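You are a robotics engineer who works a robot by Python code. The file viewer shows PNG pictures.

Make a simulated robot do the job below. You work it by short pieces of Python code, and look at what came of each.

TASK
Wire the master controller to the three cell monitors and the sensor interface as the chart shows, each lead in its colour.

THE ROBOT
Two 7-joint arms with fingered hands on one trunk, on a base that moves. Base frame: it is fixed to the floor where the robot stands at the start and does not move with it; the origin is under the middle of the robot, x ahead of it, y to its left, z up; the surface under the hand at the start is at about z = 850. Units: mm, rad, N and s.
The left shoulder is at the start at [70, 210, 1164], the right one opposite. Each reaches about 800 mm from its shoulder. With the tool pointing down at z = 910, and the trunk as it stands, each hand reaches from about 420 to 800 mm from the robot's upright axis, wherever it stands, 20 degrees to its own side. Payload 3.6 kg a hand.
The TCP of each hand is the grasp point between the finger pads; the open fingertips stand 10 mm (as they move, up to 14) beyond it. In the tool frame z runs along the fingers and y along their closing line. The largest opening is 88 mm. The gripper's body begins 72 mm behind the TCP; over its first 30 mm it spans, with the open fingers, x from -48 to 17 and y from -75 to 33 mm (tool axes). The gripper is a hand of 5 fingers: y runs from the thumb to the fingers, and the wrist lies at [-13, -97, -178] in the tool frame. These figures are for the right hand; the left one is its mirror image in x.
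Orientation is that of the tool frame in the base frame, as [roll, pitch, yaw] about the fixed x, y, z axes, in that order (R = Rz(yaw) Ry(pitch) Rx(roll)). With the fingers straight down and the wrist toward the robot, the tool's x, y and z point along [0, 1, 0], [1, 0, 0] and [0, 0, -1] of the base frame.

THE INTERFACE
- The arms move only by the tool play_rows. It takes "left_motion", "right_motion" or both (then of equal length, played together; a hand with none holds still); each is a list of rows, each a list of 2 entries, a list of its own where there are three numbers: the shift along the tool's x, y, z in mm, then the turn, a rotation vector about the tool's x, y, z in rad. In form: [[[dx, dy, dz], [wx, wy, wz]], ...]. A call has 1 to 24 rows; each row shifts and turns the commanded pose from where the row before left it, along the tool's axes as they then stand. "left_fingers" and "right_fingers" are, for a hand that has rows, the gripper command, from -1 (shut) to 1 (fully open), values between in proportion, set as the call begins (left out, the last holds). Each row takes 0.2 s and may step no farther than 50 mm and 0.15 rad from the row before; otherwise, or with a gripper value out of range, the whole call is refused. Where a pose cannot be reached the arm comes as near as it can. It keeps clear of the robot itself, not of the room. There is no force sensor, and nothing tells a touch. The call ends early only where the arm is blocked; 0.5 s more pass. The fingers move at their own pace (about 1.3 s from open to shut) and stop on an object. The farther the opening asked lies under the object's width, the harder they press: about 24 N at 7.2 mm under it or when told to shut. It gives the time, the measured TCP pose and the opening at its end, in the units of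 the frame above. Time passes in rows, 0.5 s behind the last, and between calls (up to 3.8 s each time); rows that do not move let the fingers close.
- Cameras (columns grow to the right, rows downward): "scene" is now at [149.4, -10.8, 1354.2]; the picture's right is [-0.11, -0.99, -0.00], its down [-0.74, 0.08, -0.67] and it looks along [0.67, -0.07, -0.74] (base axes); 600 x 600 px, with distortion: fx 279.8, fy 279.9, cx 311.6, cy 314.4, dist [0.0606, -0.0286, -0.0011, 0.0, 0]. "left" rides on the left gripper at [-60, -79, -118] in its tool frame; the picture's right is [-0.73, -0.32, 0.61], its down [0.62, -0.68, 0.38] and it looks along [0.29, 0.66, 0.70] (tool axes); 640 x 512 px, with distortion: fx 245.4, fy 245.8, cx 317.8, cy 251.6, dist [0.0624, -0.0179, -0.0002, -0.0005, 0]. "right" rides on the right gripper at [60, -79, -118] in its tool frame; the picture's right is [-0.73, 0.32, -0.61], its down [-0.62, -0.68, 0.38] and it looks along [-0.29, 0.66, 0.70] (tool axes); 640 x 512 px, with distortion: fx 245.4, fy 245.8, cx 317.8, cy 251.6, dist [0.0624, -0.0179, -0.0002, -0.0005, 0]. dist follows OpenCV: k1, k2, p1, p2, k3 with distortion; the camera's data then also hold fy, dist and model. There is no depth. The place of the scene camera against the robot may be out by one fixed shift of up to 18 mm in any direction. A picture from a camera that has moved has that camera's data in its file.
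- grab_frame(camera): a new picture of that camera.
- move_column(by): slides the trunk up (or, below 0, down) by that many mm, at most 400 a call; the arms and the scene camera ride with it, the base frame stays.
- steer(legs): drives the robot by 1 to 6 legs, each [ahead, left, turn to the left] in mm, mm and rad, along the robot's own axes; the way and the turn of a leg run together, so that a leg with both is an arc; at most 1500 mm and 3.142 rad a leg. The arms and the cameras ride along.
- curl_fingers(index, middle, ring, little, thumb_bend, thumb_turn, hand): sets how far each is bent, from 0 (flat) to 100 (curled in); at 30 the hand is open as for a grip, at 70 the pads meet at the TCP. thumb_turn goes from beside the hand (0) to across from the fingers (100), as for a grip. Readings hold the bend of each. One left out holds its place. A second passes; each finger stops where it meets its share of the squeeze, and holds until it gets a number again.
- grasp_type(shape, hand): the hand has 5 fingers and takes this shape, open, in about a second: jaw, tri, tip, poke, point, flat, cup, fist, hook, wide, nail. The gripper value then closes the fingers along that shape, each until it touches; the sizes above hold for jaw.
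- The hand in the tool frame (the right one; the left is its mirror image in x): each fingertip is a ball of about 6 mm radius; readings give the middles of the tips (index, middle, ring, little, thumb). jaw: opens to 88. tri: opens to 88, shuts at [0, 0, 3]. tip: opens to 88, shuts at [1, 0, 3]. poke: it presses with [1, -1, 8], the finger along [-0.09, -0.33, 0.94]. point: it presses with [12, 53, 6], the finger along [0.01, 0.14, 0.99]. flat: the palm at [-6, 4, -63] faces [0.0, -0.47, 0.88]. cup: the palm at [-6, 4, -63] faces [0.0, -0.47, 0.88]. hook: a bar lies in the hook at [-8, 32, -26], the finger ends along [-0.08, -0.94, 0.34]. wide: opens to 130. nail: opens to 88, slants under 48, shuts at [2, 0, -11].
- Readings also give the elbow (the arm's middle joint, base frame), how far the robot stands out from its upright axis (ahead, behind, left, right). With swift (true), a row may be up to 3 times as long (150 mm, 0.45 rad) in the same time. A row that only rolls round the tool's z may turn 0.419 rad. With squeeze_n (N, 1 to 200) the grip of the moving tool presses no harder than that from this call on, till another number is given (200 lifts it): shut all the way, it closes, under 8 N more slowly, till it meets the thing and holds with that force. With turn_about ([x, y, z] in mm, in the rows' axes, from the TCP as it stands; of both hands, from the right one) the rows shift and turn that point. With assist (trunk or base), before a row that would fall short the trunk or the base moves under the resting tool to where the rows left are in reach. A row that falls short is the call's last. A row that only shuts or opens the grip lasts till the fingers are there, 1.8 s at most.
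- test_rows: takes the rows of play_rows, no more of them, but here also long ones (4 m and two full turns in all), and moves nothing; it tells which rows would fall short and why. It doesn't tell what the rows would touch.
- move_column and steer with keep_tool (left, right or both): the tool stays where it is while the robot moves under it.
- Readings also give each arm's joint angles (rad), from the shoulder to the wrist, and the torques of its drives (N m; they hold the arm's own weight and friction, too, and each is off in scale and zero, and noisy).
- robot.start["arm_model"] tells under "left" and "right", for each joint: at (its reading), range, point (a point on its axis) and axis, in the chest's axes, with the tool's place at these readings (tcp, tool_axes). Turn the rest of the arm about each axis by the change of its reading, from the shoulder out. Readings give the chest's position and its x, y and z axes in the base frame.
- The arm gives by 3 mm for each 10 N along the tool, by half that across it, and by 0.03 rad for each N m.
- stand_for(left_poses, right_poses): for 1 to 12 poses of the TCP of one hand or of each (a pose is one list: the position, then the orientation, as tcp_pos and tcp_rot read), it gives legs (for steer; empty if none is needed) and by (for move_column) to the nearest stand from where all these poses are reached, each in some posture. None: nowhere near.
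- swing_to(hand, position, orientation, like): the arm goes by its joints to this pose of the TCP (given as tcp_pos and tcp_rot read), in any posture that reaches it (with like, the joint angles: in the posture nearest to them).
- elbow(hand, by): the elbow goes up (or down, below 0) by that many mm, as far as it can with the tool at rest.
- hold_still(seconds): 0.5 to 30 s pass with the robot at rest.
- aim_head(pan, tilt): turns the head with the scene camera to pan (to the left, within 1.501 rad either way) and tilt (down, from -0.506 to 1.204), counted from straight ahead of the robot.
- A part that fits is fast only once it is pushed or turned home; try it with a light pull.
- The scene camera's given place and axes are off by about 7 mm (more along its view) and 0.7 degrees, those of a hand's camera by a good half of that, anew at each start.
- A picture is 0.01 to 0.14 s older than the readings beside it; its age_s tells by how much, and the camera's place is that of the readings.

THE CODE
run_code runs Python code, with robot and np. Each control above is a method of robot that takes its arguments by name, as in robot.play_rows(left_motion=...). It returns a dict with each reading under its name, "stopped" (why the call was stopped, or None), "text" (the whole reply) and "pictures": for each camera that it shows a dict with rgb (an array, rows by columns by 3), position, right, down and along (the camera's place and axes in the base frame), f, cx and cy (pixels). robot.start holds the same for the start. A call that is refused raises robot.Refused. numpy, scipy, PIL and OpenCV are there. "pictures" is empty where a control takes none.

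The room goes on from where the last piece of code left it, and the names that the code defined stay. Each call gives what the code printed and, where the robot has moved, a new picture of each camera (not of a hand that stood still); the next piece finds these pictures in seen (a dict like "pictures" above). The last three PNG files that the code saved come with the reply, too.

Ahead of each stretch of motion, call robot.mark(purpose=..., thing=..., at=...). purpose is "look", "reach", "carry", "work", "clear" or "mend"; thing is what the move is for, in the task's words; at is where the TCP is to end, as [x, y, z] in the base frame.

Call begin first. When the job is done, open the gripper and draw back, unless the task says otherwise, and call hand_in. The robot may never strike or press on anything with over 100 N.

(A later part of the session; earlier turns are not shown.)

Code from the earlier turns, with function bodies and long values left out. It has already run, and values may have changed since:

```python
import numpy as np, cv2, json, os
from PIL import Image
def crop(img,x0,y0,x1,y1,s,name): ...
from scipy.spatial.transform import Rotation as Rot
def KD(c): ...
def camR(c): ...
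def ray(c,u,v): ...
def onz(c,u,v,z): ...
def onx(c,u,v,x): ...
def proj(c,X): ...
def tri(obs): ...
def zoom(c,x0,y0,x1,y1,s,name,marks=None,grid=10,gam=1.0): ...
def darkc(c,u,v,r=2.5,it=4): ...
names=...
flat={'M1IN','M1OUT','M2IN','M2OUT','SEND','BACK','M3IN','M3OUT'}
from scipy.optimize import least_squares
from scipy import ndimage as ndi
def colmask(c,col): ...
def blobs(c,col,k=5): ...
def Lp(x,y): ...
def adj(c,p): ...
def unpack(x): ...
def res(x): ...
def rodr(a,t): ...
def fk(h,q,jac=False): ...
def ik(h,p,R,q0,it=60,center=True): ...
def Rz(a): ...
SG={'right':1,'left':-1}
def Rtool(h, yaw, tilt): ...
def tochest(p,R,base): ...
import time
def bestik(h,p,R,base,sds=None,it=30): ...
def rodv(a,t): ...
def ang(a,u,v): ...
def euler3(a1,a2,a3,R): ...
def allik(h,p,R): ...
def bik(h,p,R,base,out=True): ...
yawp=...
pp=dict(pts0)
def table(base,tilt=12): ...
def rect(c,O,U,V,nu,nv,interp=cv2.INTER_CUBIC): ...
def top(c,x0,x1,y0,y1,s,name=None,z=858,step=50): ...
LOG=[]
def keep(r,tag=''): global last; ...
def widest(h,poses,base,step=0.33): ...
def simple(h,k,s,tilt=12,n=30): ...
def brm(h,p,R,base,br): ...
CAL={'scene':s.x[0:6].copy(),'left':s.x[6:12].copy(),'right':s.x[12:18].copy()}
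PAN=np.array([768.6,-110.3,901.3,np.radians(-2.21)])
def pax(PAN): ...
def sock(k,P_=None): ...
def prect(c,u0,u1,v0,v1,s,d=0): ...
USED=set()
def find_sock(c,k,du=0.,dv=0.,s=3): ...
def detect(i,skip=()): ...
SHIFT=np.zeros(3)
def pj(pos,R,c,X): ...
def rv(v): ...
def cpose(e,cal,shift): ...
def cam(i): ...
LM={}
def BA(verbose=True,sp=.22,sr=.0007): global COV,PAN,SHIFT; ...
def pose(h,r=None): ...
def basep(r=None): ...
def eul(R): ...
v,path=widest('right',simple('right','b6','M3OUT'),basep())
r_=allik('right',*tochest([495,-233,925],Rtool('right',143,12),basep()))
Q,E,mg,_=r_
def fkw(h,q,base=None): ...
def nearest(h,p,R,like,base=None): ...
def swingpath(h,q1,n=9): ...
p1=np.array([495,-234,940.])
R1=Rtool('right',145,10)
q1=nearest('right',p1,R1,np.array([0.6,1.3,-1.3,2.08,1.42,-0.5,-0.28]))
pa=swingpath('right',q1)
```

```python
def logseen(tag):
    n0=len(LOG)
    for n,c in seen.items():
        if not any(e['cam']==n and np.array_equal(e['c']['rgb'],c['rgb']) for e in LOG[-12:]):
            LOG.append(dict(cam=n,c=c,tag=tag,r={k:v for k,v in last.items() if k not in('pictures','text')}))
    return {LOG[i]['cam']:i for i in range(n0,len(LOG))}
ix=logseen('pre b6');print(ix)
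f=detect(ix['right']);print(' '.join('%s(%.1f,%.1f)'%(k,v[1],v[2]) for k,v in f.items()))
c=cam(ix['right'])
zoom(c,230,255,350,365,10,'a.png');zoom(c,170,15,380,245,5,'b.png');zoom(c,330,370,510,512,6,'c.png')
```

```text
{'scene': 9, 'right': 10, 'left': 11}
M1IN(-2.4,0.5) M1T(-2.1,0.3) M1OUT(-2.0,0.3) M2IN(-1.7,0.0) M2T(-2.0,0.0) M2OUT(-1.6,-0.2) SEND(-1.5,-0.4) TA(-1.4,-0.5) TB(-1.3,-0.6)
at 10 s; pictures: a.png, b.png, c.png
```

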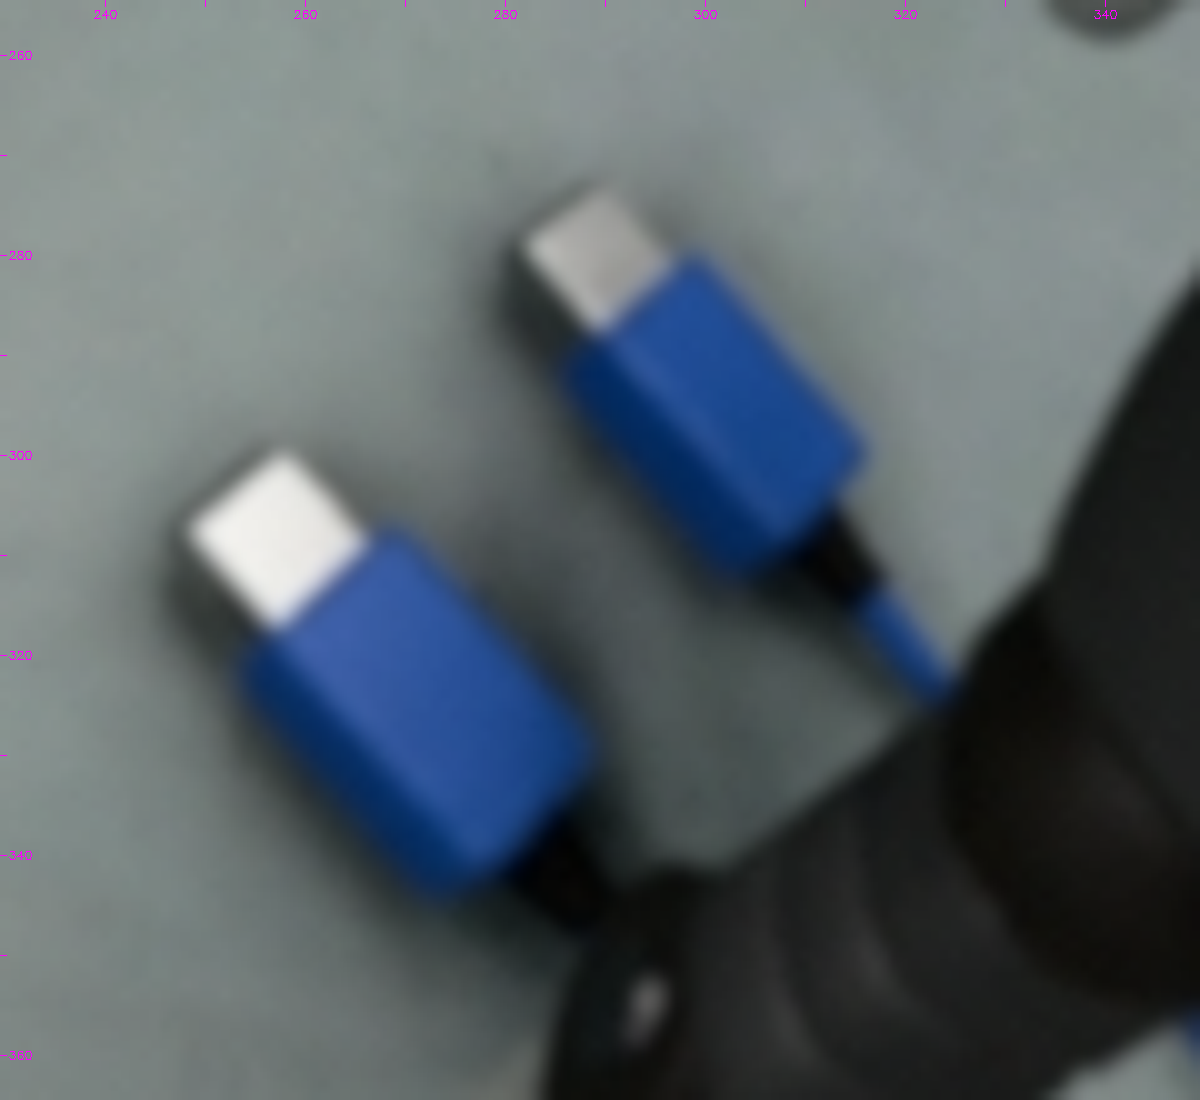

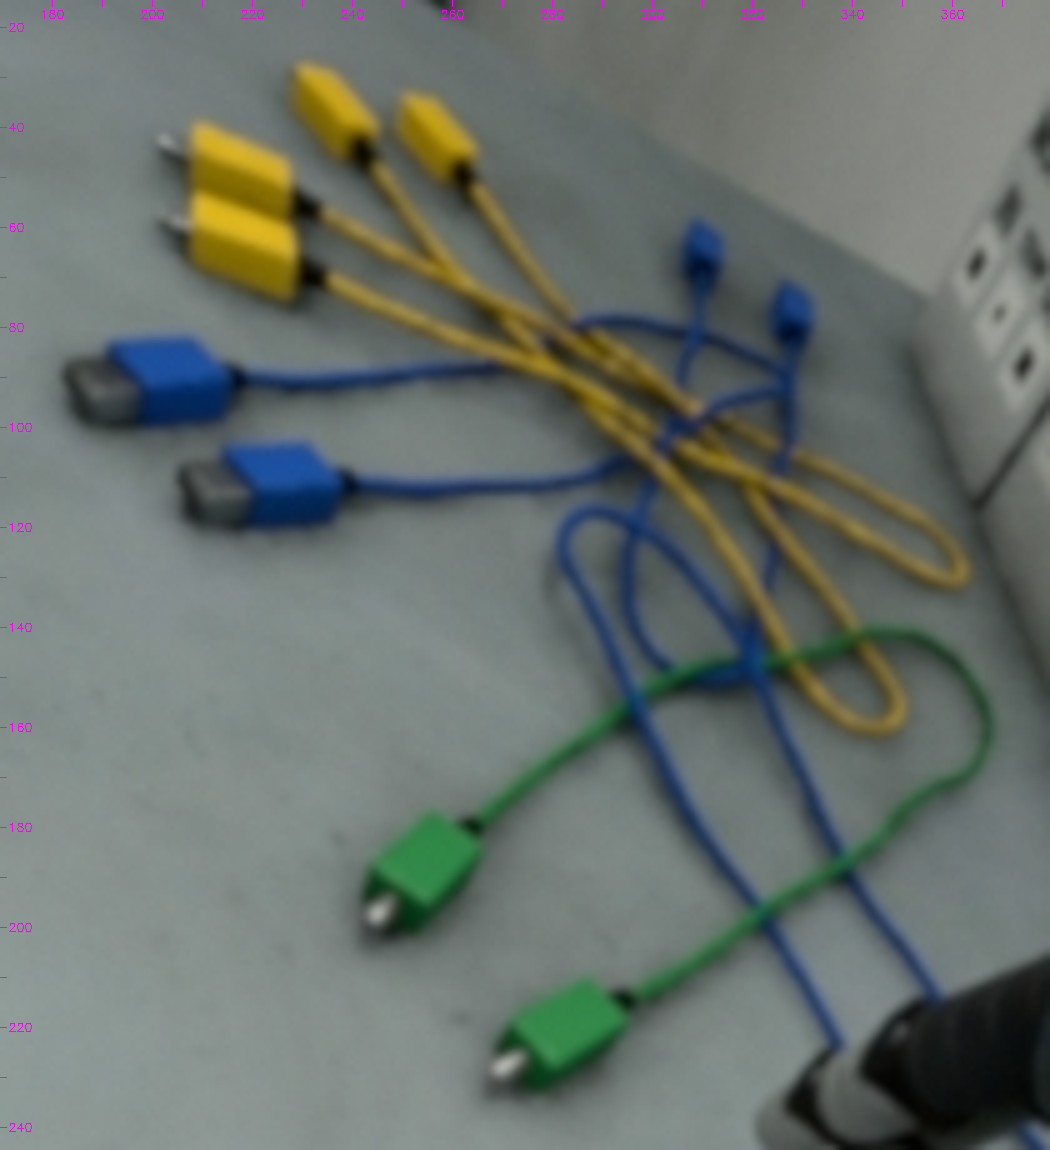

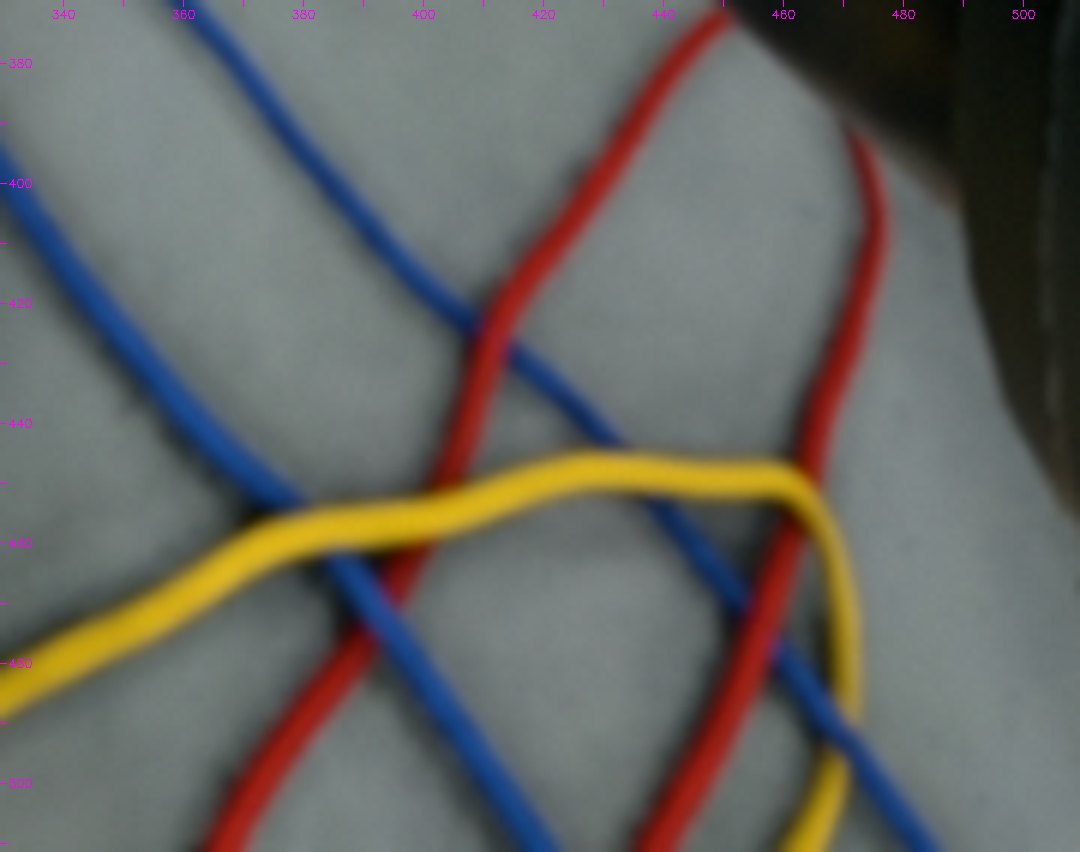

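```python
DIM={'f':np.array([28,15,13,12,11.5,7.5]),'p':np.array([28,16,15,10,4.,4.])}  # L W H noseL noseW noseH ; frame: origin body centre, x forward
PSF={'scene':.75,'left':.75,'right':1.05}
def boxf(x0,x1,w,h,b=0.,skip=()):
    F=[]
    w/=2;h/=2
    F.append(((0,0,1),[(x0,-w,h),(x1,-w,h),(x1,w,h),(x0,w,h)]));F.append(((0,0,-1),[(x0,-w,-h),(x1,-w,-h),(x1,w,-h),(x0,w,-h)]))
    for sg in (1,-1): F.append(((0,sg,0),[(x0,sg*w,-h),(x1,sg*w,-h),(x1,sg*w,h),(x0,sg*w,h)]))
    F.append(((1,0,0),[(x1,-w,-h),(x1,w,-h),(x1,w,h),(x1,-w,h)]));F.append(((-1,0,0),[(x0,-w,-h),(x0,w,-h),(x0,w,h),(x0,-w,h)]))
    return [(np.array(n,float),np.array(p,float)) for n,p in F]
TH=np.linspace(0,2*np.pi,14,endpoint=False)
def rings(lst): return np.concatenate([np.c_[np.full(14,x),r_*np.cos(TH),r_*np.sin(TH)] for x,r_ in lst])
SS=8
def render(c,p,R,kind,d,roi,sig):
    x0,y0,x1,y1=roi;lab=np.zeros(((y1-y0)*SS,(x1-x0)*SS),np.uint8);pos=np.array(c['position']);Rc=np.array([c['right'],c['down'],c['along']]).T
    cl_=R.T@(pos-p)
    def poly(P_,l,hull=False):
        q=((pj(pos,Rc,c,P_@R.T+p)-[x0,y0]+.5)*SS-.5)*16;q=np.round(q).astype(np.int32)
        if hull: q=cv2.convexHull(q)
        cv2.fillConvexPoly(lab,q,l,8,4)
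    L=d[0]/2
    def body():
        for j,(n,P_) in enumerate(boxf(-L,L,d[1],d[2])):
            if n@(cl_-P_[0])>0: poly(P_,1+j)
    def nose():
        if kind=='f':
            for j,(n,P_) in enumerate(boxf(L,L+d[3],d[4],d[5])[:5]):
                if n@(cl_-P_[0])>0: poly(P_,7+j)
        else: poly(rings([(L,d[4]/2),(L+d[3]-1.5,d[4]/2),(L+d[3],d[4]/4)]),7,True)
    def rel():
        poly(rings([(-L-9,1.9),(-L-20,1.9)]),13,True);poly(rings([(-L,3.4),(-L-9,2.2)]),12,True)
    order=([rel] if cl_[0]>-L else [])+([nose] if cl_[0]<L else [])+[body]+([rel] if cl_[0]<=-L else [])+([nose] if cl_[0]>=L else [])
    for f_ in order: f_()
    M=[]
    for l in range(1,14):
        m=cv2.resize((lab==l).astype(np.float32),(x1-x0,y1-y0),interpolation=cv2.INTER_AREA)
        M.append(cv2.GaussianBlur(m,(0,0),sig) if m.any() else m)
    return np.array(M)
OPP=np.array([[.5,.5,-1],[.866,-.866,0],[.2,.2,.2]]).T
class View:
    def __init__(s,c,name,p,R,kind,d,mask=None,pad=5):
        s.c=c;s.sig=PSF[name];s.kind=kind
        P_=np.array([[x,y,z] for x in(-d[0]/2-8,d[0]/2+d[3]) for y in(-8,8) for z in(-8,8)])@R.T+p;q=proj(c,P_);H,W=c['rgb'].shape[:2]
        s.roi=(max(0,int(q[:,0].min())-pad),max(0,int(q[:,1].min())-pad),min(W,int(q[:,0].max())+pad+1),min(H,int(q[:,1].max())+pad+1))
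        x0,y0,x1,y1=s.roi;s.I=(c['rgb'][y0:y1,x0:x1].astype(float)@OPP).reshape(-1,3)
        v,u=np.mgrid[y0:y1,x0:x1];u=(u-u.mean())/20;v=(v-v.mean())/20;s.poly=[np.ones_like(u),u,v,u*u,u*v,v*v]
        s.mask=np.ones(u.shape) if mask is None else mask[y0:y1,x0:x1].astype(float)
    def basis(s,p,R,d):
        M=render(s.c,p,R,s.kind,d,s.roi,s.sig);fg=M.sum(0);bg=1-fg
        s.fg=fg;s.M=M
        return np.array(list(M)+[bg*a for a in s.poly]+[bg*s.ao1,bg*s.ao2]).reshape(21,-1).T
    def prep(s,p,R,d,band=4,k=8.):
        M=render(s.c,p,R,s.kind,d,s.roi,s.sig);fg=M[:12].sum(0);s.ao1=cv2.GaussianBlur(fg,(0,0),2.5);s.ao2=cv2.GaussianBlur(fg,(0,0),6)
        near=ndi.distance_transform_edt(M[:11].sum(0)<.5)<=band;w0=(near*s.mask).ravel();A=s.basis(p,R,d);w=w0.copy()
        for _ in range(3):
            s.co=np.linalg.solve(A.T@(A*w[:,None])+1e-3*np.eye(21),A.T@(s.I*w[:,None]));e=np.linalg.norm(s.I-A@s.co,axis=1);w=w0/(1+(e/k)**2)
        s.w=w;s.A=A;s.err=float(np.sqrt((e**2*w).sum()/w.sum()));s.res=s.I-A@s.co
    def jac(s,dA):
        G=dA@s.co;Aw=s.A*s.w[:,None];return G-s.A@np.linalg.solve(s.A.T@Aw+1e-3*np.eye(21),Aw.T@G)
def fitplug(views,p,R,kind,d=None,sp=(5,5,5),sr=(.1,.1,.1),sd=None,its=8,prior=None,Rp=None):
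    # sp: prior sd of the position along the axes Rp (default plug axes), sr: of the rotation about plug axes
    d=np.array(DIM[kind] if d is None else d,float);d0=d.copy();p=np.array(p,float);R=np.array(R);p0,R0=(p.copy(),R.copy()) if prior is None else prior
    Rp=R0 if Rp is None else Rp;n=6+(6 if sd is not None else 0);stp=np.r_[.4,.4,.4,.03,.03,.03,[.6]*6]
    def ap(dx): return p+Rp@dx[:3],R@rv(dx[3:6]),(d+dx[6:] if n>6 else d)
    pr=np.r_[sp,sr,sd if sd is not None else []]
    for it in range(its):
        H=np.diag(1/pr**2);g=-np.r_[Rp.T@(p-p0),Rot.from_matrix(R0.T@R).as_rotvec(),(d-d0) if n>6 else []]/pr**2
        for v in views:
            v.prep(p,R,d,band=6 if it<2 else 4,k=30 if it<2 else 12 if it<4 else 8);J=[]
            for j in range(n):
                if pr[j]<2e-3*stp[j]/.03*.03 : J.append(np.zeros_like(v.I));continue
                e=np.eye(n)[j]*stp[j];J.append(v.jac((v.basis(*ap(e))-v.basis(*ap(-e)))/(2*stp[j])))
            J=np.array(J).reshape(n,-1);w=np.repeat(v.w,3)/(max(v.err,3)**2*5);H+=(J*w)@J.T;g+=(J*w)@v.res.ravel()
        dx=np.linalg.solve(H,g);p,R,d=ap(dx)
        if it>3 and np.abs(dx/stp[:n]).max()<.05: break
    for v in views: v.prep(p,R,d)
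    return p,R,d,np.sqrt(np.diag(np.linalg.inv(H)))
def overlay(c,p,R,kind,d=None,s=10,half=32,extra=None,gam=.8):
    d=DIM[kind] if d is None else d;ce=proj(c,p+R[:,0]*4)[0];x0,y0=int(ce[0]-half),int(ce[1]-half)
    a=zoom(c,x0,y0,x0+2*half,y0+2*half,s,None,grid=0,gam=gam);L=d[0]/2;cl_=R.T@(np.array(c['position'])-p)
    def ln(P_,col,closed=True): cv2.polylines(a,[np.round((proj(c,P_)-[x0,y0]+.5)*s).astype(np.int32)],closed,col,1,cv2.LINE_AA)
    for n,P_ in boxf(-L,L,d[1],d[2])+boxf(L,L+d[3],d[4],d[5])[:5]:
        if n@(cl_-P_[0])>0: ln(P_@R.T+p,(255,0,255))
    for P_ in (extra or []): ln(P_,(0,255,255))
    return a
def sheet(ims,name,cols=3):
    h=max(a.shape[0] for a in ims);w=max(a.shape[1] for a in ims);rows=(len(ims)+cols-1)//cols;o=np.zeros((rows*h,min(cols,len(ims))*w,3),np.uint8)
    for i,a in enumerate(ims): o[i//cols*h:i//cols*h+a.shape[0],i%cols*w:i%cols*w+a.shape[1]]=a
    Image.fromarray(o).save(name)
BA()
t0=time.time();ims=[];FIT={}
for k,vs in (('b6',(1,10,0)),('b5',(1,10,7)),('g1',(1,10,0)),('y3',(2,10,0))):
    kind='f' if k[0]=='b' else 'p';p=pp[k].copy()+[1,-1,0];R=Rz(np.radians(yawp[k]))
    V=[View(cam(i),LOG[i]['cam'],p,R,kind,DIM[kind],pad=9) for i in vs]
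    p,R,d,sd=fitplug(V,p,R,kind,sp=(8,8,8),sr=(.01,.01,.4),sd=[2]*6,its=12);FIT[k]=(p,R,d)
    print(k,p,np.degrees(eul(R)),d,[round(v.err,1) for v in V],sd[[0,1,2,6,7,8,9,10,11]])
    ims+=[overlay(v.c,p,R,kind,d,s=6) for v in V]
sheet(ims,'a.png');print(time.time()-t0)
```

```text
PAN [ 768.26 -112.28  900.91] -2.325 sd [0.59 0.93 1.74] shift [ 7.63  3.6  -1.75]
  scene [-0.97 -0.46 -1.52 -3.67  2.26 -5.45] sd [4.34 1.88 2.78 2.88 1.13 1.47]
  left [ 2.8  -0.55  3.93  1.37 -2.15  4.45] sd [1.39 1.21 1.15 1.96 1.52 1.21]
  right [ 1.65  1.15 -6.13  1.48  2.93  0.71] sd [1.23 1.17 1.12 1.06 1.15 1.1 ]
  rms s0:0.14/0.4 r1:0.30/2.1 l2:0.08/0.6 s3:0.10/0.2 s6:0.06/0.2 r7:0.33/1.8 l8:0.10/0.8 r10:0.09/0.5
b6 [ 495.2  -233.8   859.44] [ -0.03  -0.29 126.82] [26.96 15.38 10.69 11.53 11.71  5.22] [3.7, 4.8, 5.7] [0.06 0.09 0.25 0.08 0.14 0.46 0.11 0.11 0.47]
b5 [ 529.53 -208.01  859.75] [ -1.94  -0.28 124.88] [26.84 14.77 11.43 11.81 12.31  5.33] [4.0, 4.6, 4.3] [0.06 0.08 0.17 0.09 0.14 0.27 0.18 0.16 0.52]
g1 [ 524.46 -116.24  858.1 ] [   0.63    0.06 -143.77] [27.37 15.02  9.87  8.66  2.83  4.  ] [3.1, 4.4, 4.4] [0.11 0.04 0.16 0.17 0.12 0.36 0.27 0.2  2.  ]
y3 [465.88 159.69 860.19] [ -0.14   1.1  178.  ] [27.25 14.97 10.16  8.05  2.24  4.  ] [5.0, 7.8, 5.6] [0.05 0.07 0.14 0.06 0.13 0.33 0.39 0.53 2.  ]
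26.31865167617798
at 10 s; pictures: a.png
```

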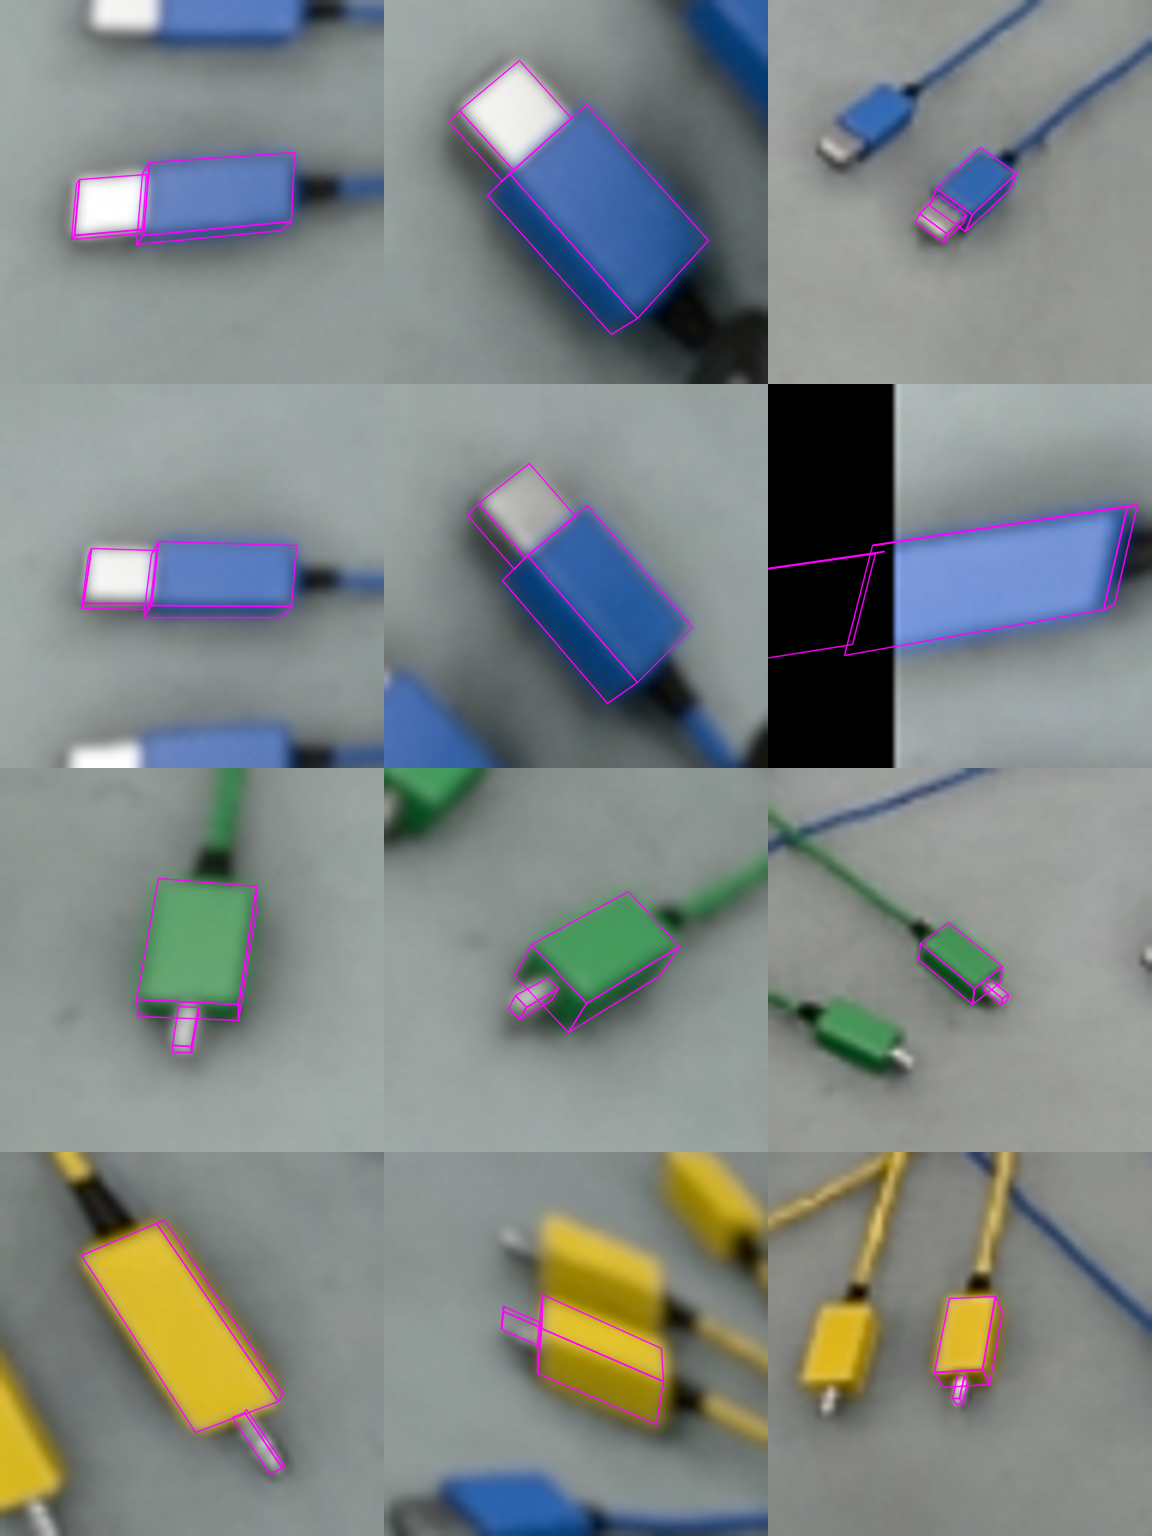

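```python
print(os.cpu_count())
DIM['f']=np.array([27.2,15.2,11.2,11.7,11.8,6.]);DIM['p']=np.array([27.2,15.2,11.0,8.8,3.0,3.0])
n_,u_,w_=pax(PAN)
CH0=np.array([880.5,-50,995.])
ims=[rect(cam(i),CH0-u_*260+w_*330,u_/1.0,-w_/1.0,520,350) for i in (0,1,2,6,7,8,10)]
sheet(ims,'a.png')
```

```text
2
at 10 s; pictures: a.png
```

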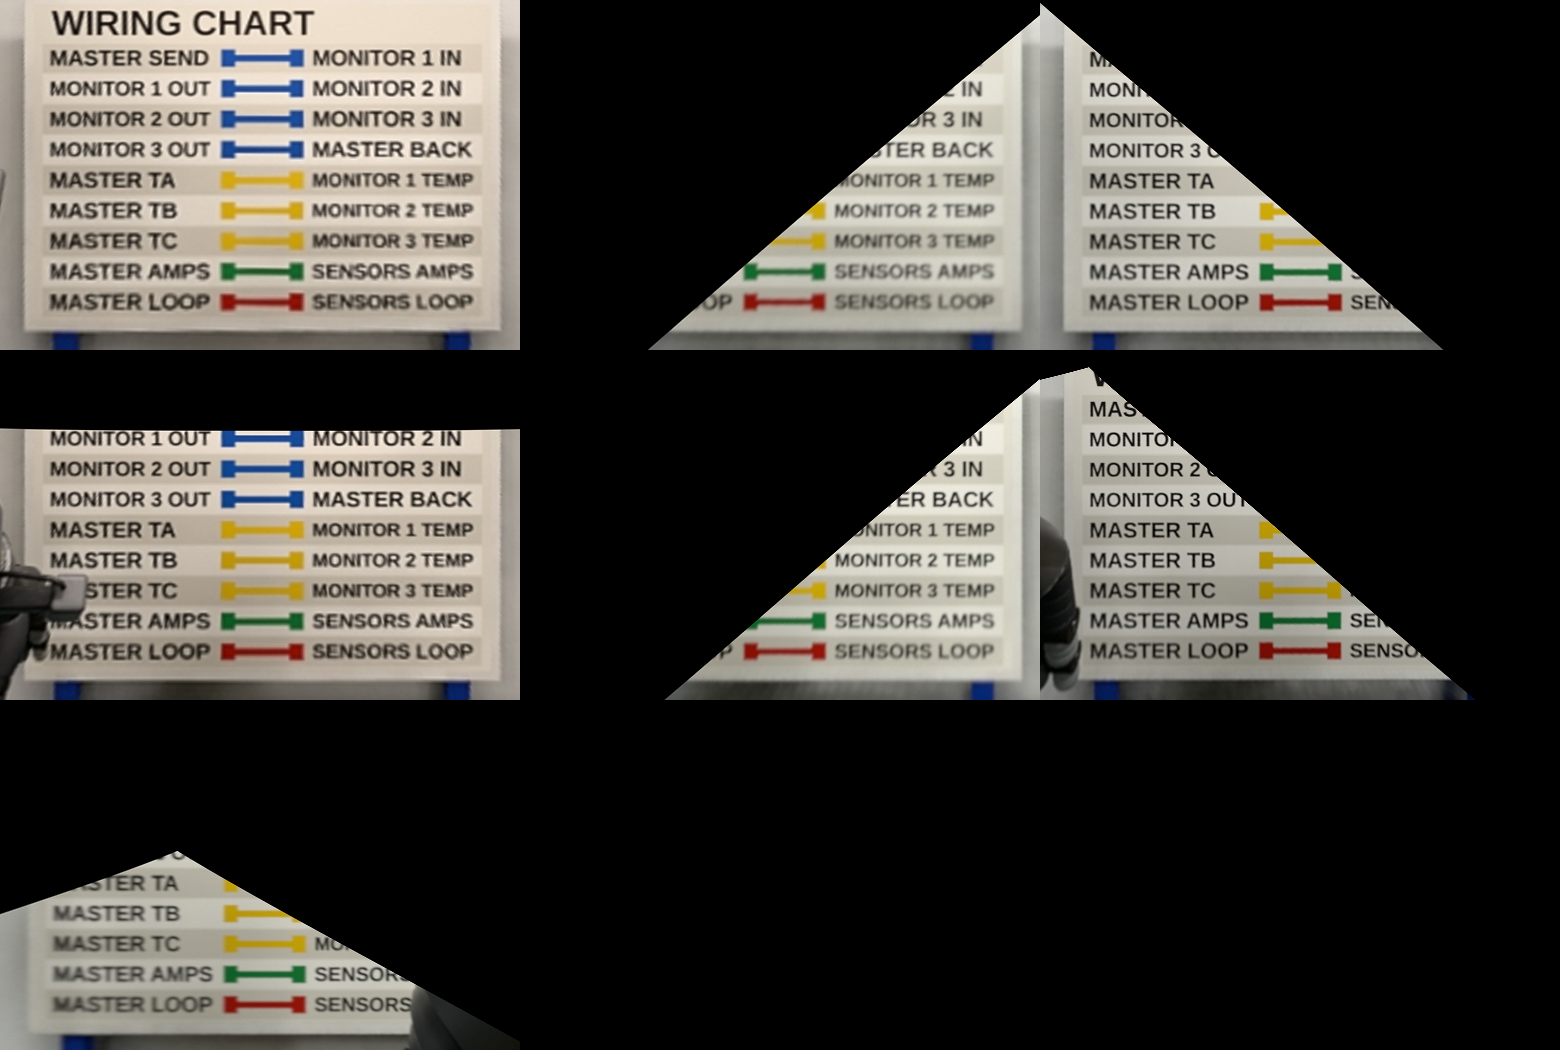

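```python
PATCH={}
def getp(c,X,hu,hv,s):
    n,u,w=pax(PAN);a=rect(c,X-u*hu+w*hv,u/s,-w/s,int(2*hu*s)+1,int(2*hv*s)+1);return a
def addpatch(name,i,X,hu,hv,s):
    a=getp(cam(i),X,hu,hv,s)
    if (a.sum(2)==0).any(): return
    PATCH[name]=(cv2.GaussianBlur(a.astype(np.float32).mean(2),(0,0),.6*s),hu,hv,s);LM[name]=np.array(X,float)
for j,zz in enumerate((302,272,241,211,180,150)):
    for l,uu in enumerate((75,130,262,345,420)):
        if zz in(241,211,180) and uu==262: continue
        addpatch('c%d%d'%(j,l),0,CH0+n_*-2+u_*(uu-260)+w_*(330-zz),(46 if uu==262 else 26),15,1.0)
for nm,i,k,du in (('m2a',2,'M2T',-28),('m2b',2,'M2T',28),('ma',2,'TC',-28),('mb',2,'TC',28),('m3a',1,'M3T',-28),('m3b',1,'M3T',28),('sa',0,'SAMPS',0),('sb',0,'SLOOP',0),('m1a',3,'M1T',-32),('m1b',3,'M1T',36)):
    addpatch(nm,i,sock(k)+u_*du+w_*49,24,13,2.)
def patches(i,sr=6,thr=.86):
    c=cam(i);n,u,w=pax(PAN);out={}
    for k,(T,hu,hv,s) in PATCH.items():
        X=LM[k];d=X-c['position'];dist=np.linalg.norm(d)
        if d@n/dist<.25 or d@c['along']/dist<.5: continue
        a=getp(c,X,hu+sr,hv+sr,s)
        if (a.sum(2)==0).mean()>.01: continue
        m=cv2.matchTemplate(cv2.GaussianBlur(a.astype(np.float32).mean(2),(0,0),.6*s),T,cv2.TM_CCOEFF_NORMED);y,x=np.unravel_index(m.argmax(),m.shape)
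        if m.max()<thr or not(0<x<m.shape[1]-1 and 0<y<m.shape[0]-1): continue
        q=m[y-1:y+2,x-1:x+2].astype(float);gx=np.array([q[1,2]-q[1,0],q[2,1]-q[0,1]])/2;hxy=(q[2,2]+q[0,0]-q[0,2]-q[2,0])/4
        Hh=np.array([[q[1,2]+q[1,0]-2*q[1,1],hxy],[hxy,q[2,1]+q[0,1]-2*q[1,1]]]);e=-np.linalg.solve(Hh,gx)
        if np.abs(e).max()>1: continue
        out[k]=proj(c,X+u*((x+e[0])/s-sr)-w*((y+e[1])/s-sr))[0]
    LOG[i].setdefault('lm',{}).update(out);return out
for i in (0,1,2,3,6,7,8,10): print(i,len(patches(i)))
# plugs as landmarks
yawp.update(b5=125,b6=127,b7=-150,b8=-143,b1=-70,b2=-70,b3=78,b4=78,y1=120,y2=120,y3=178,y4=178,y5=178,y6=178,g1=-144,g2=-130,r1=-165,r2=-165)
PL={}
def kindof(k): return 'f' if k[0]=='b' else 'p'
def visible(i,X,m=22):
    c=cam(i);uv=proj(c,X)[0];H,W=c['rgb'].shape[:2];return (X-c['position'])@c['along']>50 and m<uv[0]<W-m and m<uv[1]<H-m
VS={'b1':(0,1,2,7),'b2':(0,1,7,3),'b3':(0,2,8,3),'b4':(0,8,3),'b5':(0,1,10,3),'b6':(0,1,10,3),'b7':(0,2,10),'b8':(0,2,10),'y1':(0,3),'y2':(0,2,3),'y3':(0,2,3),'y4':(0,2,3),'y5':(0,1,3),'y6':(0,1,3),'g1':(0,1,10),'g2':(0,1,10),'r1':(0,1,3),'r2':(0,1,3)}
ims=[]
for k,vs in VS.items():
    kind=kindof(k);p=np.r_[pp[k][:2],859.5];R=Rz(np.radians(yawp[k]))
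    V=[View(cam(i),LOG[i]['cam'],p,R,kind,DIM[kind],pad=9) for i in vs]
    p,R,d,sd=fitplug(V,p,R,kind,sp=(8,8,3),sr=(.001,.001,.4),its=10);PL[k]=(p,R);LM[k]=p.copy();yawp[k]=np.degrees(eul(R)[2]);pp[k]=p
    for i,v in zip(vs,V):
        dv=(p-v.c['position']);dv/=np.linalg.norm(dv);e1=np.cross(dv,[1,0,0]);e1/=np.linalg.norm(e1)
        p2,_,_,_=fitplug([v],p,R,kind,sp=(5,5,1e-4),sr=(1e-5,)*3,Rp=np.array([e1,np.cross(dv,e1),dv]).T,its=6);LOG[i].setdefault('lm',{})[k]=proj(v.c,p2)[0]
    print(k,p,round(yawp[k],1),[round(v.err,1) for v in V]);ims.append(overlay(V[1].c,p,R,kind,s=4,half=28))
sheet(ims,'a.png',6)
BA()
print({k:round(LM[k][2],1) for k in VS})
```

```text
0 36
1 15
2 16
3 10
6 35
7 13
8 18
10 14
b1 [ 688.13 -177.    858.04] -68.0 [5.1, 4.3, 4.9, 4.4]
b2 [ 647.94 -196.53  859.09] -65.8 [5.0, 4.3, 3.9, 5.2]
b3 [701.29 300.94 858.19] 75.9 [4.5, 4.4, 5.0, 5.2]
b4 [658.33 314.27 858.34] 76.4 [4.6, 4.2, 5.3]
b5 [ 530.31 -207.65  857.99] 125.2 [4.5, 3.6, 4.8, 4.9]
b6 [ 495.42 -233.79  858.8 ] 126.8 [4.8, 3.7, 4.9, 4.9]
b7 [470.76  53.81 857.76] -146.0 [4.7, 5.1, 5.8]
b8 [444.31  81.29 857.71] -139.2 [4.5, 5.7, 5.7]
y1 [541.52 294.84 856.37] 122.1 [6.2, 6.1]
y2 [501.26 272.77 858.48] 121.8 [6.7, 5.8, 6.8]
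y3 [465.74 159.71 859.76] 178.2 [5.8, 4.9, 5.7]
y4 [467.02 200.65 858.87] 177.0 [5.6, 5.2, 5.9]
y5 [ 394.78 -331.38  857.35] 168.1 [6.1, 4.5, 6.5]
y6 [ 386.82 -373.84  857.4 ] 174.3 [6.8, 4.9, 6.5]
g1 [ 524.42 -116.29  857.87] -143.9 [4.2, 3.2, 4.6]
g2 [496.02 -73.91 857.69] -127.2 [4.6, 3.8, 4.4]
r1 [ 476.85 -453.49  857.01] -163.0 [6.1, 5.2, 6.3]
r2 [ 459.33 -411.36  858.05] -159.4 [6.3, 4.7, 6.8]
PAN [ 768.35 -111.28  900.78] -2.314 sd [0.56 0.66 1.73] shift [ 8.36  4.32 -1.53]
  scene [-1.2  -0.21 -1.79 -4.38  2.32 -5.61] sd [4.34 1.66 2.27 1.66 1.08 1.42]
  left [ 2.34 -0.14  4.26  0.9  -2.6   4.63] sd [1.3  1.06 1.1  1.51 1.22 1.12]
  right [ 0.79  0.43 -6.32  1.25  3.25  0.68] sd [1.08 1.05 1.1  0.99 1.07 1.05]
  rms s0:0.13/0.3 r1:0.33/2.1 l2:0.09/1.0 s3:0.09/0.2 s6:0.10/0.1 r7:0.25/1.9 l8:0.13/1.2 r10:0.13/0.7
{'b1': np.float64(857.7), 'b2': np.float64(857.5), 'b3': np.float64(858.0), 'b4': np.float64(858.2), 'b5': np.float64(857.3), 'b6': np.float64(857.5), 'b7': np.float64(857.8), 'b8': np.float64(857.8), 'y1': np.float64(860.2), 'y2': np.float64(858.5), 'y3': np.float64(860.0), 'y4': np.float64(859.1), 'y5': np.float64(857.9), 'y6': np.float64(857.9), 'g1': np.float64(857.7), 'g2': np.float64(857.6), 'r1': np.float64(858.1), 'r2': np.float64(858.8)}
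at 10 s; pictures: a.png
```

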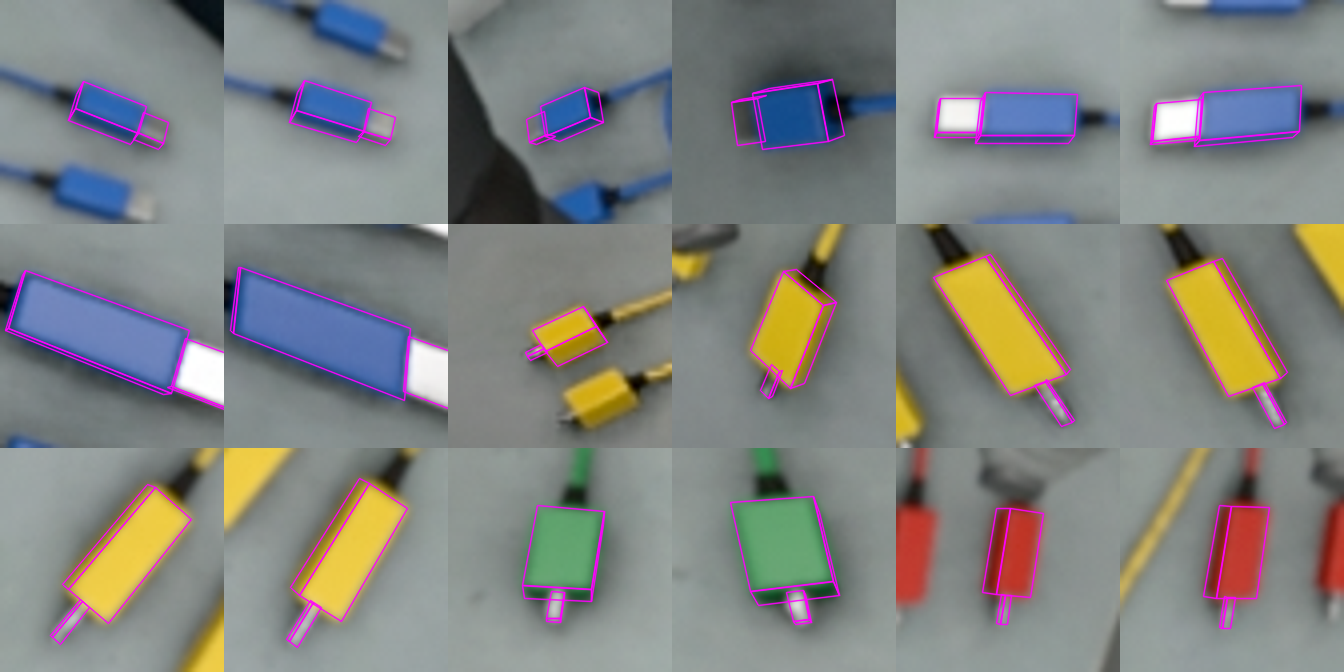

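```python
def pnp(i,sp=1.,sr=.003,ret=False):
    e=LOG[i];pos,R=cpose(e,CAL[e['cam']],SHIFT);ks=list(e.get('det',{}));ls=[k for k in e.get('lm',{}) if k in LM]
    X=np.array([sock(k) for k in ks]+[LM[k] for k in ls]);U=np.array([e['det'][k] for k in ks]+[e['lm'][k] for k in ls]);s0=np.array([.12]*len(ks)+[.3]*len(ls))[:,None]
    t=np.array(e['r'][e['cam']+'_tcp_pos']) if e['cam']!='scene' else pos
    def f(z):
        Rn=rv(z[3:]);return np.r_[((pj(t+Rn@(pos-t)+z[:3],Rn@R,e['c'],X)-U)/s0).ravel(),z[:3]/sp,z[3:]/sr]
    o=least_squares(f,np.zeros(6),x_scale=[1,1,1,.003,.003,.003],loss='soft_l1')
    z=o.x;rms=np.sqrt(((o.fun[:-6].reshape(-1,2)*s0)**2).mean())
    if ret:
        d=dict(e['c']);Rn=rv(z[3:]);d['position']=t+Rn@(pos-t)+z[:3];d['right'],d['down'],d['along']=(Rn@R).T;return d,z,rms
    return z*[1,1,1,1e3,1e3,1e3],round(rms,2),len(X)
for i in (1,7,10,2,8): print(i,pnp(i))
for i in (1,4,7,10,2,5,8):
    e=LOG[i];p,R=pose(e['cam'],e['r']);print(i,R.T@(e['c']['position']-p),Rot.from_matrix(R.T@camR(e['c'])).as_rotvec()*1000)
```

```text
1 (array([-0.6 , -0.26,  0.  ,  1.08,  0.24,  0.89]), np.float64(0.05), 39)
7 (array([ 0.52,  0.22, -0.33, -0.43, -0.5 , -0.46]), np.float64(0.04), 26)
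10 (array([-0.06, -0.  ,  0.29, -0.62, -0.37, -0.45]), np.float64(0.08), 29)
2 (array([-0.13,  0.23, -0.05, -0.91, -0.29, -0.27]), np.float64(0.04), 36)
8 (array([ 0.1 , -0.29, -0.06,  1.26,  0.06,  0.38]), np.float64(0.05), 29)
1 [  60.22  -78.97 -116.17] [-686.74  796.25 2376.71]
4 [  60.12  -78.77 -116.27] [-685.94  795.02 2377.11]
7 [  58.74  -80.11 -119.25] [-681.3   796.68 2374.9 ]
10 [  60.67  -81.03 -116.14] [-683.69  794.34 2378.28]
2 [ -59.49  -79.6  -117.87] [ -688.38  -797.87 -2373.8 ]
5 [ -59.49  -79.83 -117.91] [ -689.16  -798.94 -2373.33]
8 [ -58.32  -79.7  -116.66] [ -689.32  -798.   -2373.47]
at 10 s; pictures: none, as the robot has not moved
```

```python
def orth(R): u,_,vt=np.linalg.svd(R);return u@vt
MNT={'right':(np.array([60,-79.5,-117.6]),Rot.from_rotvec(np.array([-685.5,796,2376])/1e3).as_matrix()),'left':(np.array([-60,-79.5,-117.6]),Rot.from_rotvec(np.array([-687,-797,-2375])/1e3).as_matrix())}
def camtool(h,c0):
    t,Rm=MNT[h];d=dict(c0);d['position']=t+Rm@CAL[h][:3];d['right'],d['down'],d['along']=(Rm@rv(CAL[h][3:])).T;return d
def toolof(h,c):
    ct=camtool(h,c);R=camR(c)@camR(ct).T;return np.array(c['position'])-R@ct['position'],R
def tipview(i,which,s=10,half=28):
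    e=LOG[i];h=e['cam'];ct=camtool(h,e['c']);T=np.array(e['r'][h+'_fingertips']);ce=proj(ct,T[which])[0];x0,y0=int(ce[0]-half),int(ce[1]-half)
    a=zoom(ct,x0,y0,x0+2*half,y0+2*half,s,None,grid=0,gam=.6)
    for t in T[[0,1,4]]:
        d=t-ct['position'];d/=np.linalg.norm(d);e1=np.cross(d,[1,0,0]);e1/=np.linalg.norm(e1);e2=np.cross(d,e1);th=np.linspace(0,6.283,40)[:,None]
        cv2.polylines(a,[np.round((proj(ct,t+6*(e1*np.cos(th)+e2*np.sin(th)))-[x0,y0]+.5)*s).astype(np.int32)],True,(255,0,255),1,cv2.LINE_AA)
    return a
sheet([tipview(10,4),tipview(10,0),tipview(8,4),tipview(8,0)],'a.png',2)
c10,z,rms=pnp(10,.5,.001,True);p,R=toolof('right',c10);print(p,np.array(eul(R))*57.3,'cmd',p1,np.array(eul(R1))*57.3,'read',pose('right')[0],np.array(last['right_tcp_rot'])*57.3)
```

```text
[ 493.99 -235.48  939.21] [179.87 -10.14 144.93] cmd [ 495. -234.  940.] [-180.01  -10.    145.01] read [ 495.9 -234.6  940.5] [179.75 -10.08 145.03]
at 10 s; pictures: a.png
```

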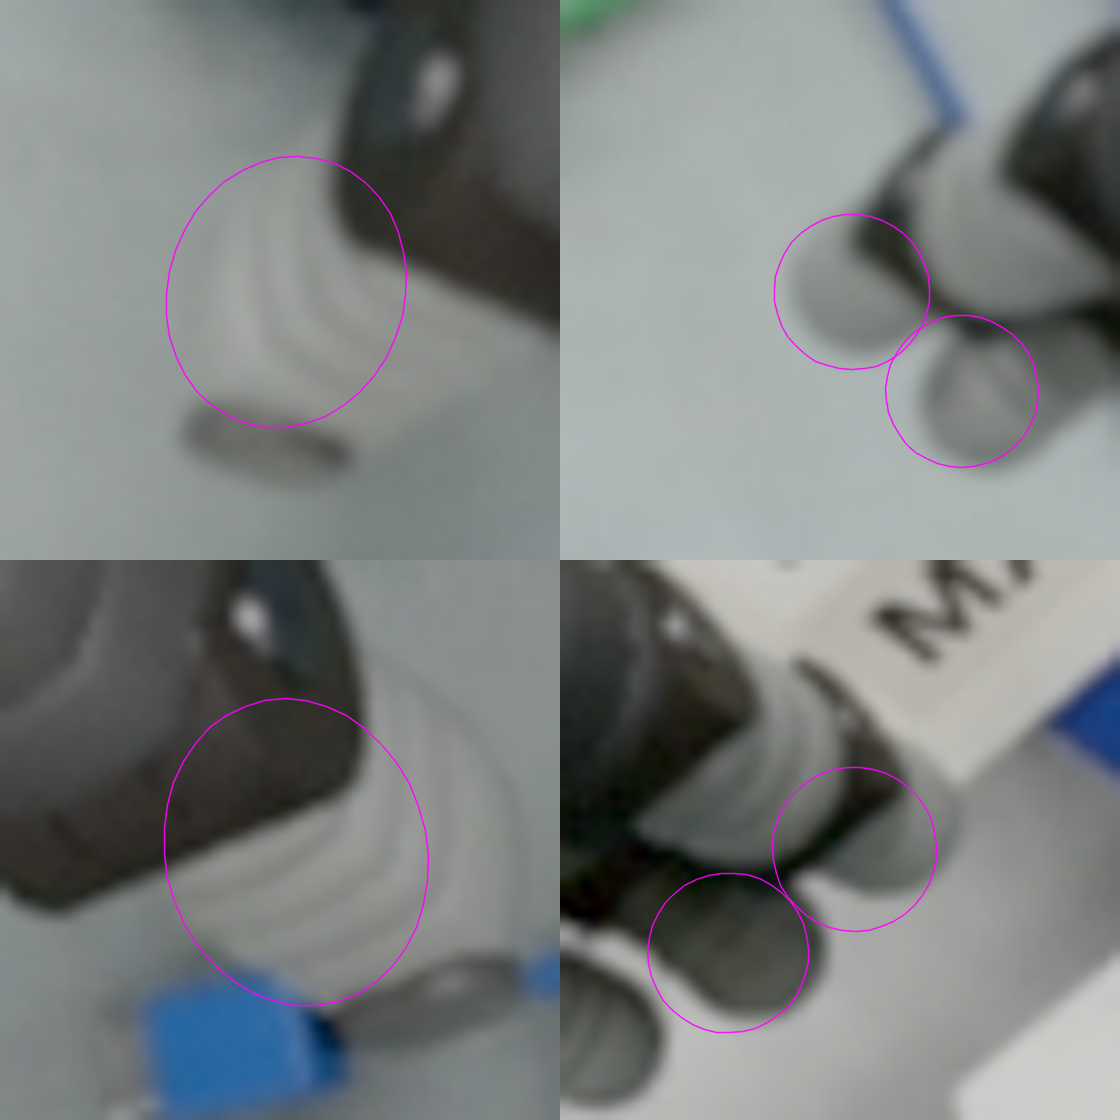

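```python
from scipy.interpolate import PchipInterpolator
CMD={'right':(p1.copy(),R1.copy()),'left':(np.array([704.3,135.,1129.]),Rtool('left',-90.25,0))}
def rows_of(h,poses,start=None):
    p,R=start or CMD[h];rows=[]
    for q,Rq in poses:
        rows.append([[float(v) for v in R.T@(q-p)],[float(v) for v in Rot.from_matrix(R.T@Rq).as_rotvec()]]);p,R=q,Rq
    return rows
def yawof(h,R):
    f=SG[h]*R[:,0];a=np.degrees(np.arctan2(f[1],f[0]));return SG[h]*((SG[h]*a+100)%360-100)
def spline(h,wps,vmax=42,wmax=.145,nmin=2,start=None,ease=True):
    # wps: list of (p,R); turns the way the wrist allows; returns evenly timed poses, slow at the end
    W=[start or CMD[h]]+list(wps);ya=[yawof(h,R) for p,R in W]
    Y=np.array([np.r_[p,np.radians(a),Rot.from_matrix(Rtool(h,a,0).T@R).as_rotvec()] for (p,R),a in zip(W,ya)])
    cost=lambda D: np.maximum(np.linalg.norm(D[:,:3],axis=1)/vmax,np.linalg.norm(D[:,3:],axis=1)/wmax)
    t=np.r_[0,np.cumsum(np.maximum(cost(np.diff(Y,axis=0)),1e-3))];f=PchipInterpolator(t,Y) if len(W)>2 else (lambda x: Y[0]+np.outer(x/t[-1],Y[1]-Y[0]))
    tt=np.linspace(0,t[-1],400);s_=np.r_[0,np.cumsum(cost(np.diff(f(tt),axis=0)))+np.arange(1,400)*1e-9]
    for n in range(max(nmin,int(np.ceil(s_[-1]))),80):
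        w=np.ones(n)
        if ease and n>=3: w[-1]=.45;w[0]=.7
        if w.sum()<s_[-1]: continue
        Z=f(np.interp(np.cumsum(w)/w.sum()*s_[-1],s_,tt));out=[(z[:3],Rtool(h,np.degrees(z[3]),0)@rv(z[4:])) for z in Z];out[-1]=(np.array(W[-1][0],float),W[-1][1])
        rr=np.array(rows_of(h,out,W[0]))
        if np.linalg.norm(rr[:,0],axis=1).max()<49.5 and np.linalg.norm(rr[:,1],axis=1).max()<.1495: return out
def gv(gap): return float(np.clip(-1+2*gap/88.,-1,1))
def brief(h,r=None):
    r=r or last;p,R=pose(h,r);cp,cR=CMD[h]
    print('t',r['clock'],'stop',r['stopped'],'| read-cmd',p-cp,Rot.from_matrix(R@cR.T).as_rotvec()*57.3,'gap',r[h+'_finger_gap'],'\n  q',r[h+'_joint angles'],'tau',r[h+'_joint torques'],'\n  tips',[r[h+'_fingertips'][j] for j in (0,1,4)],'chest',r['chest position'])
def play(h,poses,gap=None,tag='',show=True,**kw):
    r=None
    for a in range(0,len(poses),24):
        ch=poses[a:a+24];args={h+'_motion':rows_of(h,ch)}
        if gap is not None: args[h+'_fingers']=gv(gap)
        r=keep(robot.play_rows(**args,**kw),tag);CMD[h]=(np.array(ch[-1][0]),ch[-1][1])
        if r['stopped']: print('STOPPED',r['stopped']);break
    if show: brief(h,r)
    return r
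def test(h,poses,start=None):
    st=start or CMD[h];rows=rows_of(h,poses,st);r=robot.test_rows(**{h+'_motion':rows});print(r['text'] if 'text' in r else r);return r
TILT=7
def grasp_pose(h,p,yaw,back=2.,dz=0,tilt=None,tipz=6.5):
    R=Rtool(h,yaw,TILT if tilt is None else tilt);f=np.array([np.cos(np.radians(yaw)),np.sin(np.radians(yaw)),0])
    return np.array(p,float)-f*back+[0,0,dz]-R[:,2]*tipz,R
g=grasp_pose('right',LM['b6']+[.5,.7,0],126.8,dz=15)
robot.mark(purpose='reach',thing='blue lead for MONITOR 3 OUT',at=[round(float(v)) for v in g[0]-[0,0,15]])
r=play('right',spline('right',[g],nmin=5),gap=30,tag='above b6');print(r['pictures'].keys(),r['text'])
```

```text
t 12.0 stop None | read-cmd [-0.05 -0.38 -0.58] [-0.02  0.1   0.01] gap 29.8 
  q [0.244, 1.22, -1.072, 2.087, 0.63, -0.482, 0.456] tau [4.59, 7.41, 4.7, 3.5, -0.08, 0.43, 0.11] 
  tips [[7.6, 19.8, 3.1], [-7.1, 20.0, 3.3], [-0.7, -20.0, 1.3]] chest [160.3, -20.6, 1320.3]
dict_keys([]) clock: 12.0
left_tcp_pos: [704.6, 135.0, 1129.5]
left_tcp_rot: [-3.137, 0.001, 1.567]
left_finger_gap: 88.0
left_shape: jaw
left_bend: [30.0, 30.0, 30.0, 30.0, 30.0, 97.0]
left_fingertips: [[-5.1, 48.9, 2.6], [8.1, 50.1, 2.9], [23.3, 49.6, -0.3], [35.3, 48.0, -16.2], [0.2, -49.7, 0.4]]
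left_joint angles: [1.703, 0.834, -1.775, 1.969, 0.99, -1.201, 1.285]
left_joint torques: [12.3, -0.02, 4.95, -0.03, -0.38, 0.12, 0.12]
left_elbow: [455.0, 397.3, 1345.4]
right_tcp_pos: [497.3, -234.7, 878.4]
right_tcp_rot: [-3.14, -0.123, 2.213]
right_finger_gap: 29.8
right_shape: tri
right_bend: [58.0, 57.0, 95.0, 96.0, 56.0, 100.0]
right_fingertips: [[7.6, 19.8, 3.1], [-7.1, 20.0, 3.3], [-21.1, -6.3, -46.1], [-30.4, -7.1, -52.7], [-0.7, -20.0, 1.3]]
right_joint angles: [0.244, 1.22, -1.072, 2.087, 0.63, -0.482, 0.456]
right_joint torques: [4.59, 7.41, 4.7, 3.5, -0.08, 0.43, 0.11]
right_elbow: [269.9, -510.8, 1197.7]
right joints allow a turn about the tool's z of: [1.047, -0.175]
trunk travel left (down, up): [-857.0, 83.0]
robot x, y, heading: [155.5, -23.3, -0.01]
stands out: [611.0, 267.0, 485.0, 562.0]
chest position: [160.3, -20.6, 1320.3]
chest axes: [[1.0, -0.0044, -0.0023], [0.0044, 1.0, 0.0004], [0.0023, -0.0004, 1.0]]
head pan, tilt: [-0.052, 1.197]
at 12 s; pictures: scene, right
```

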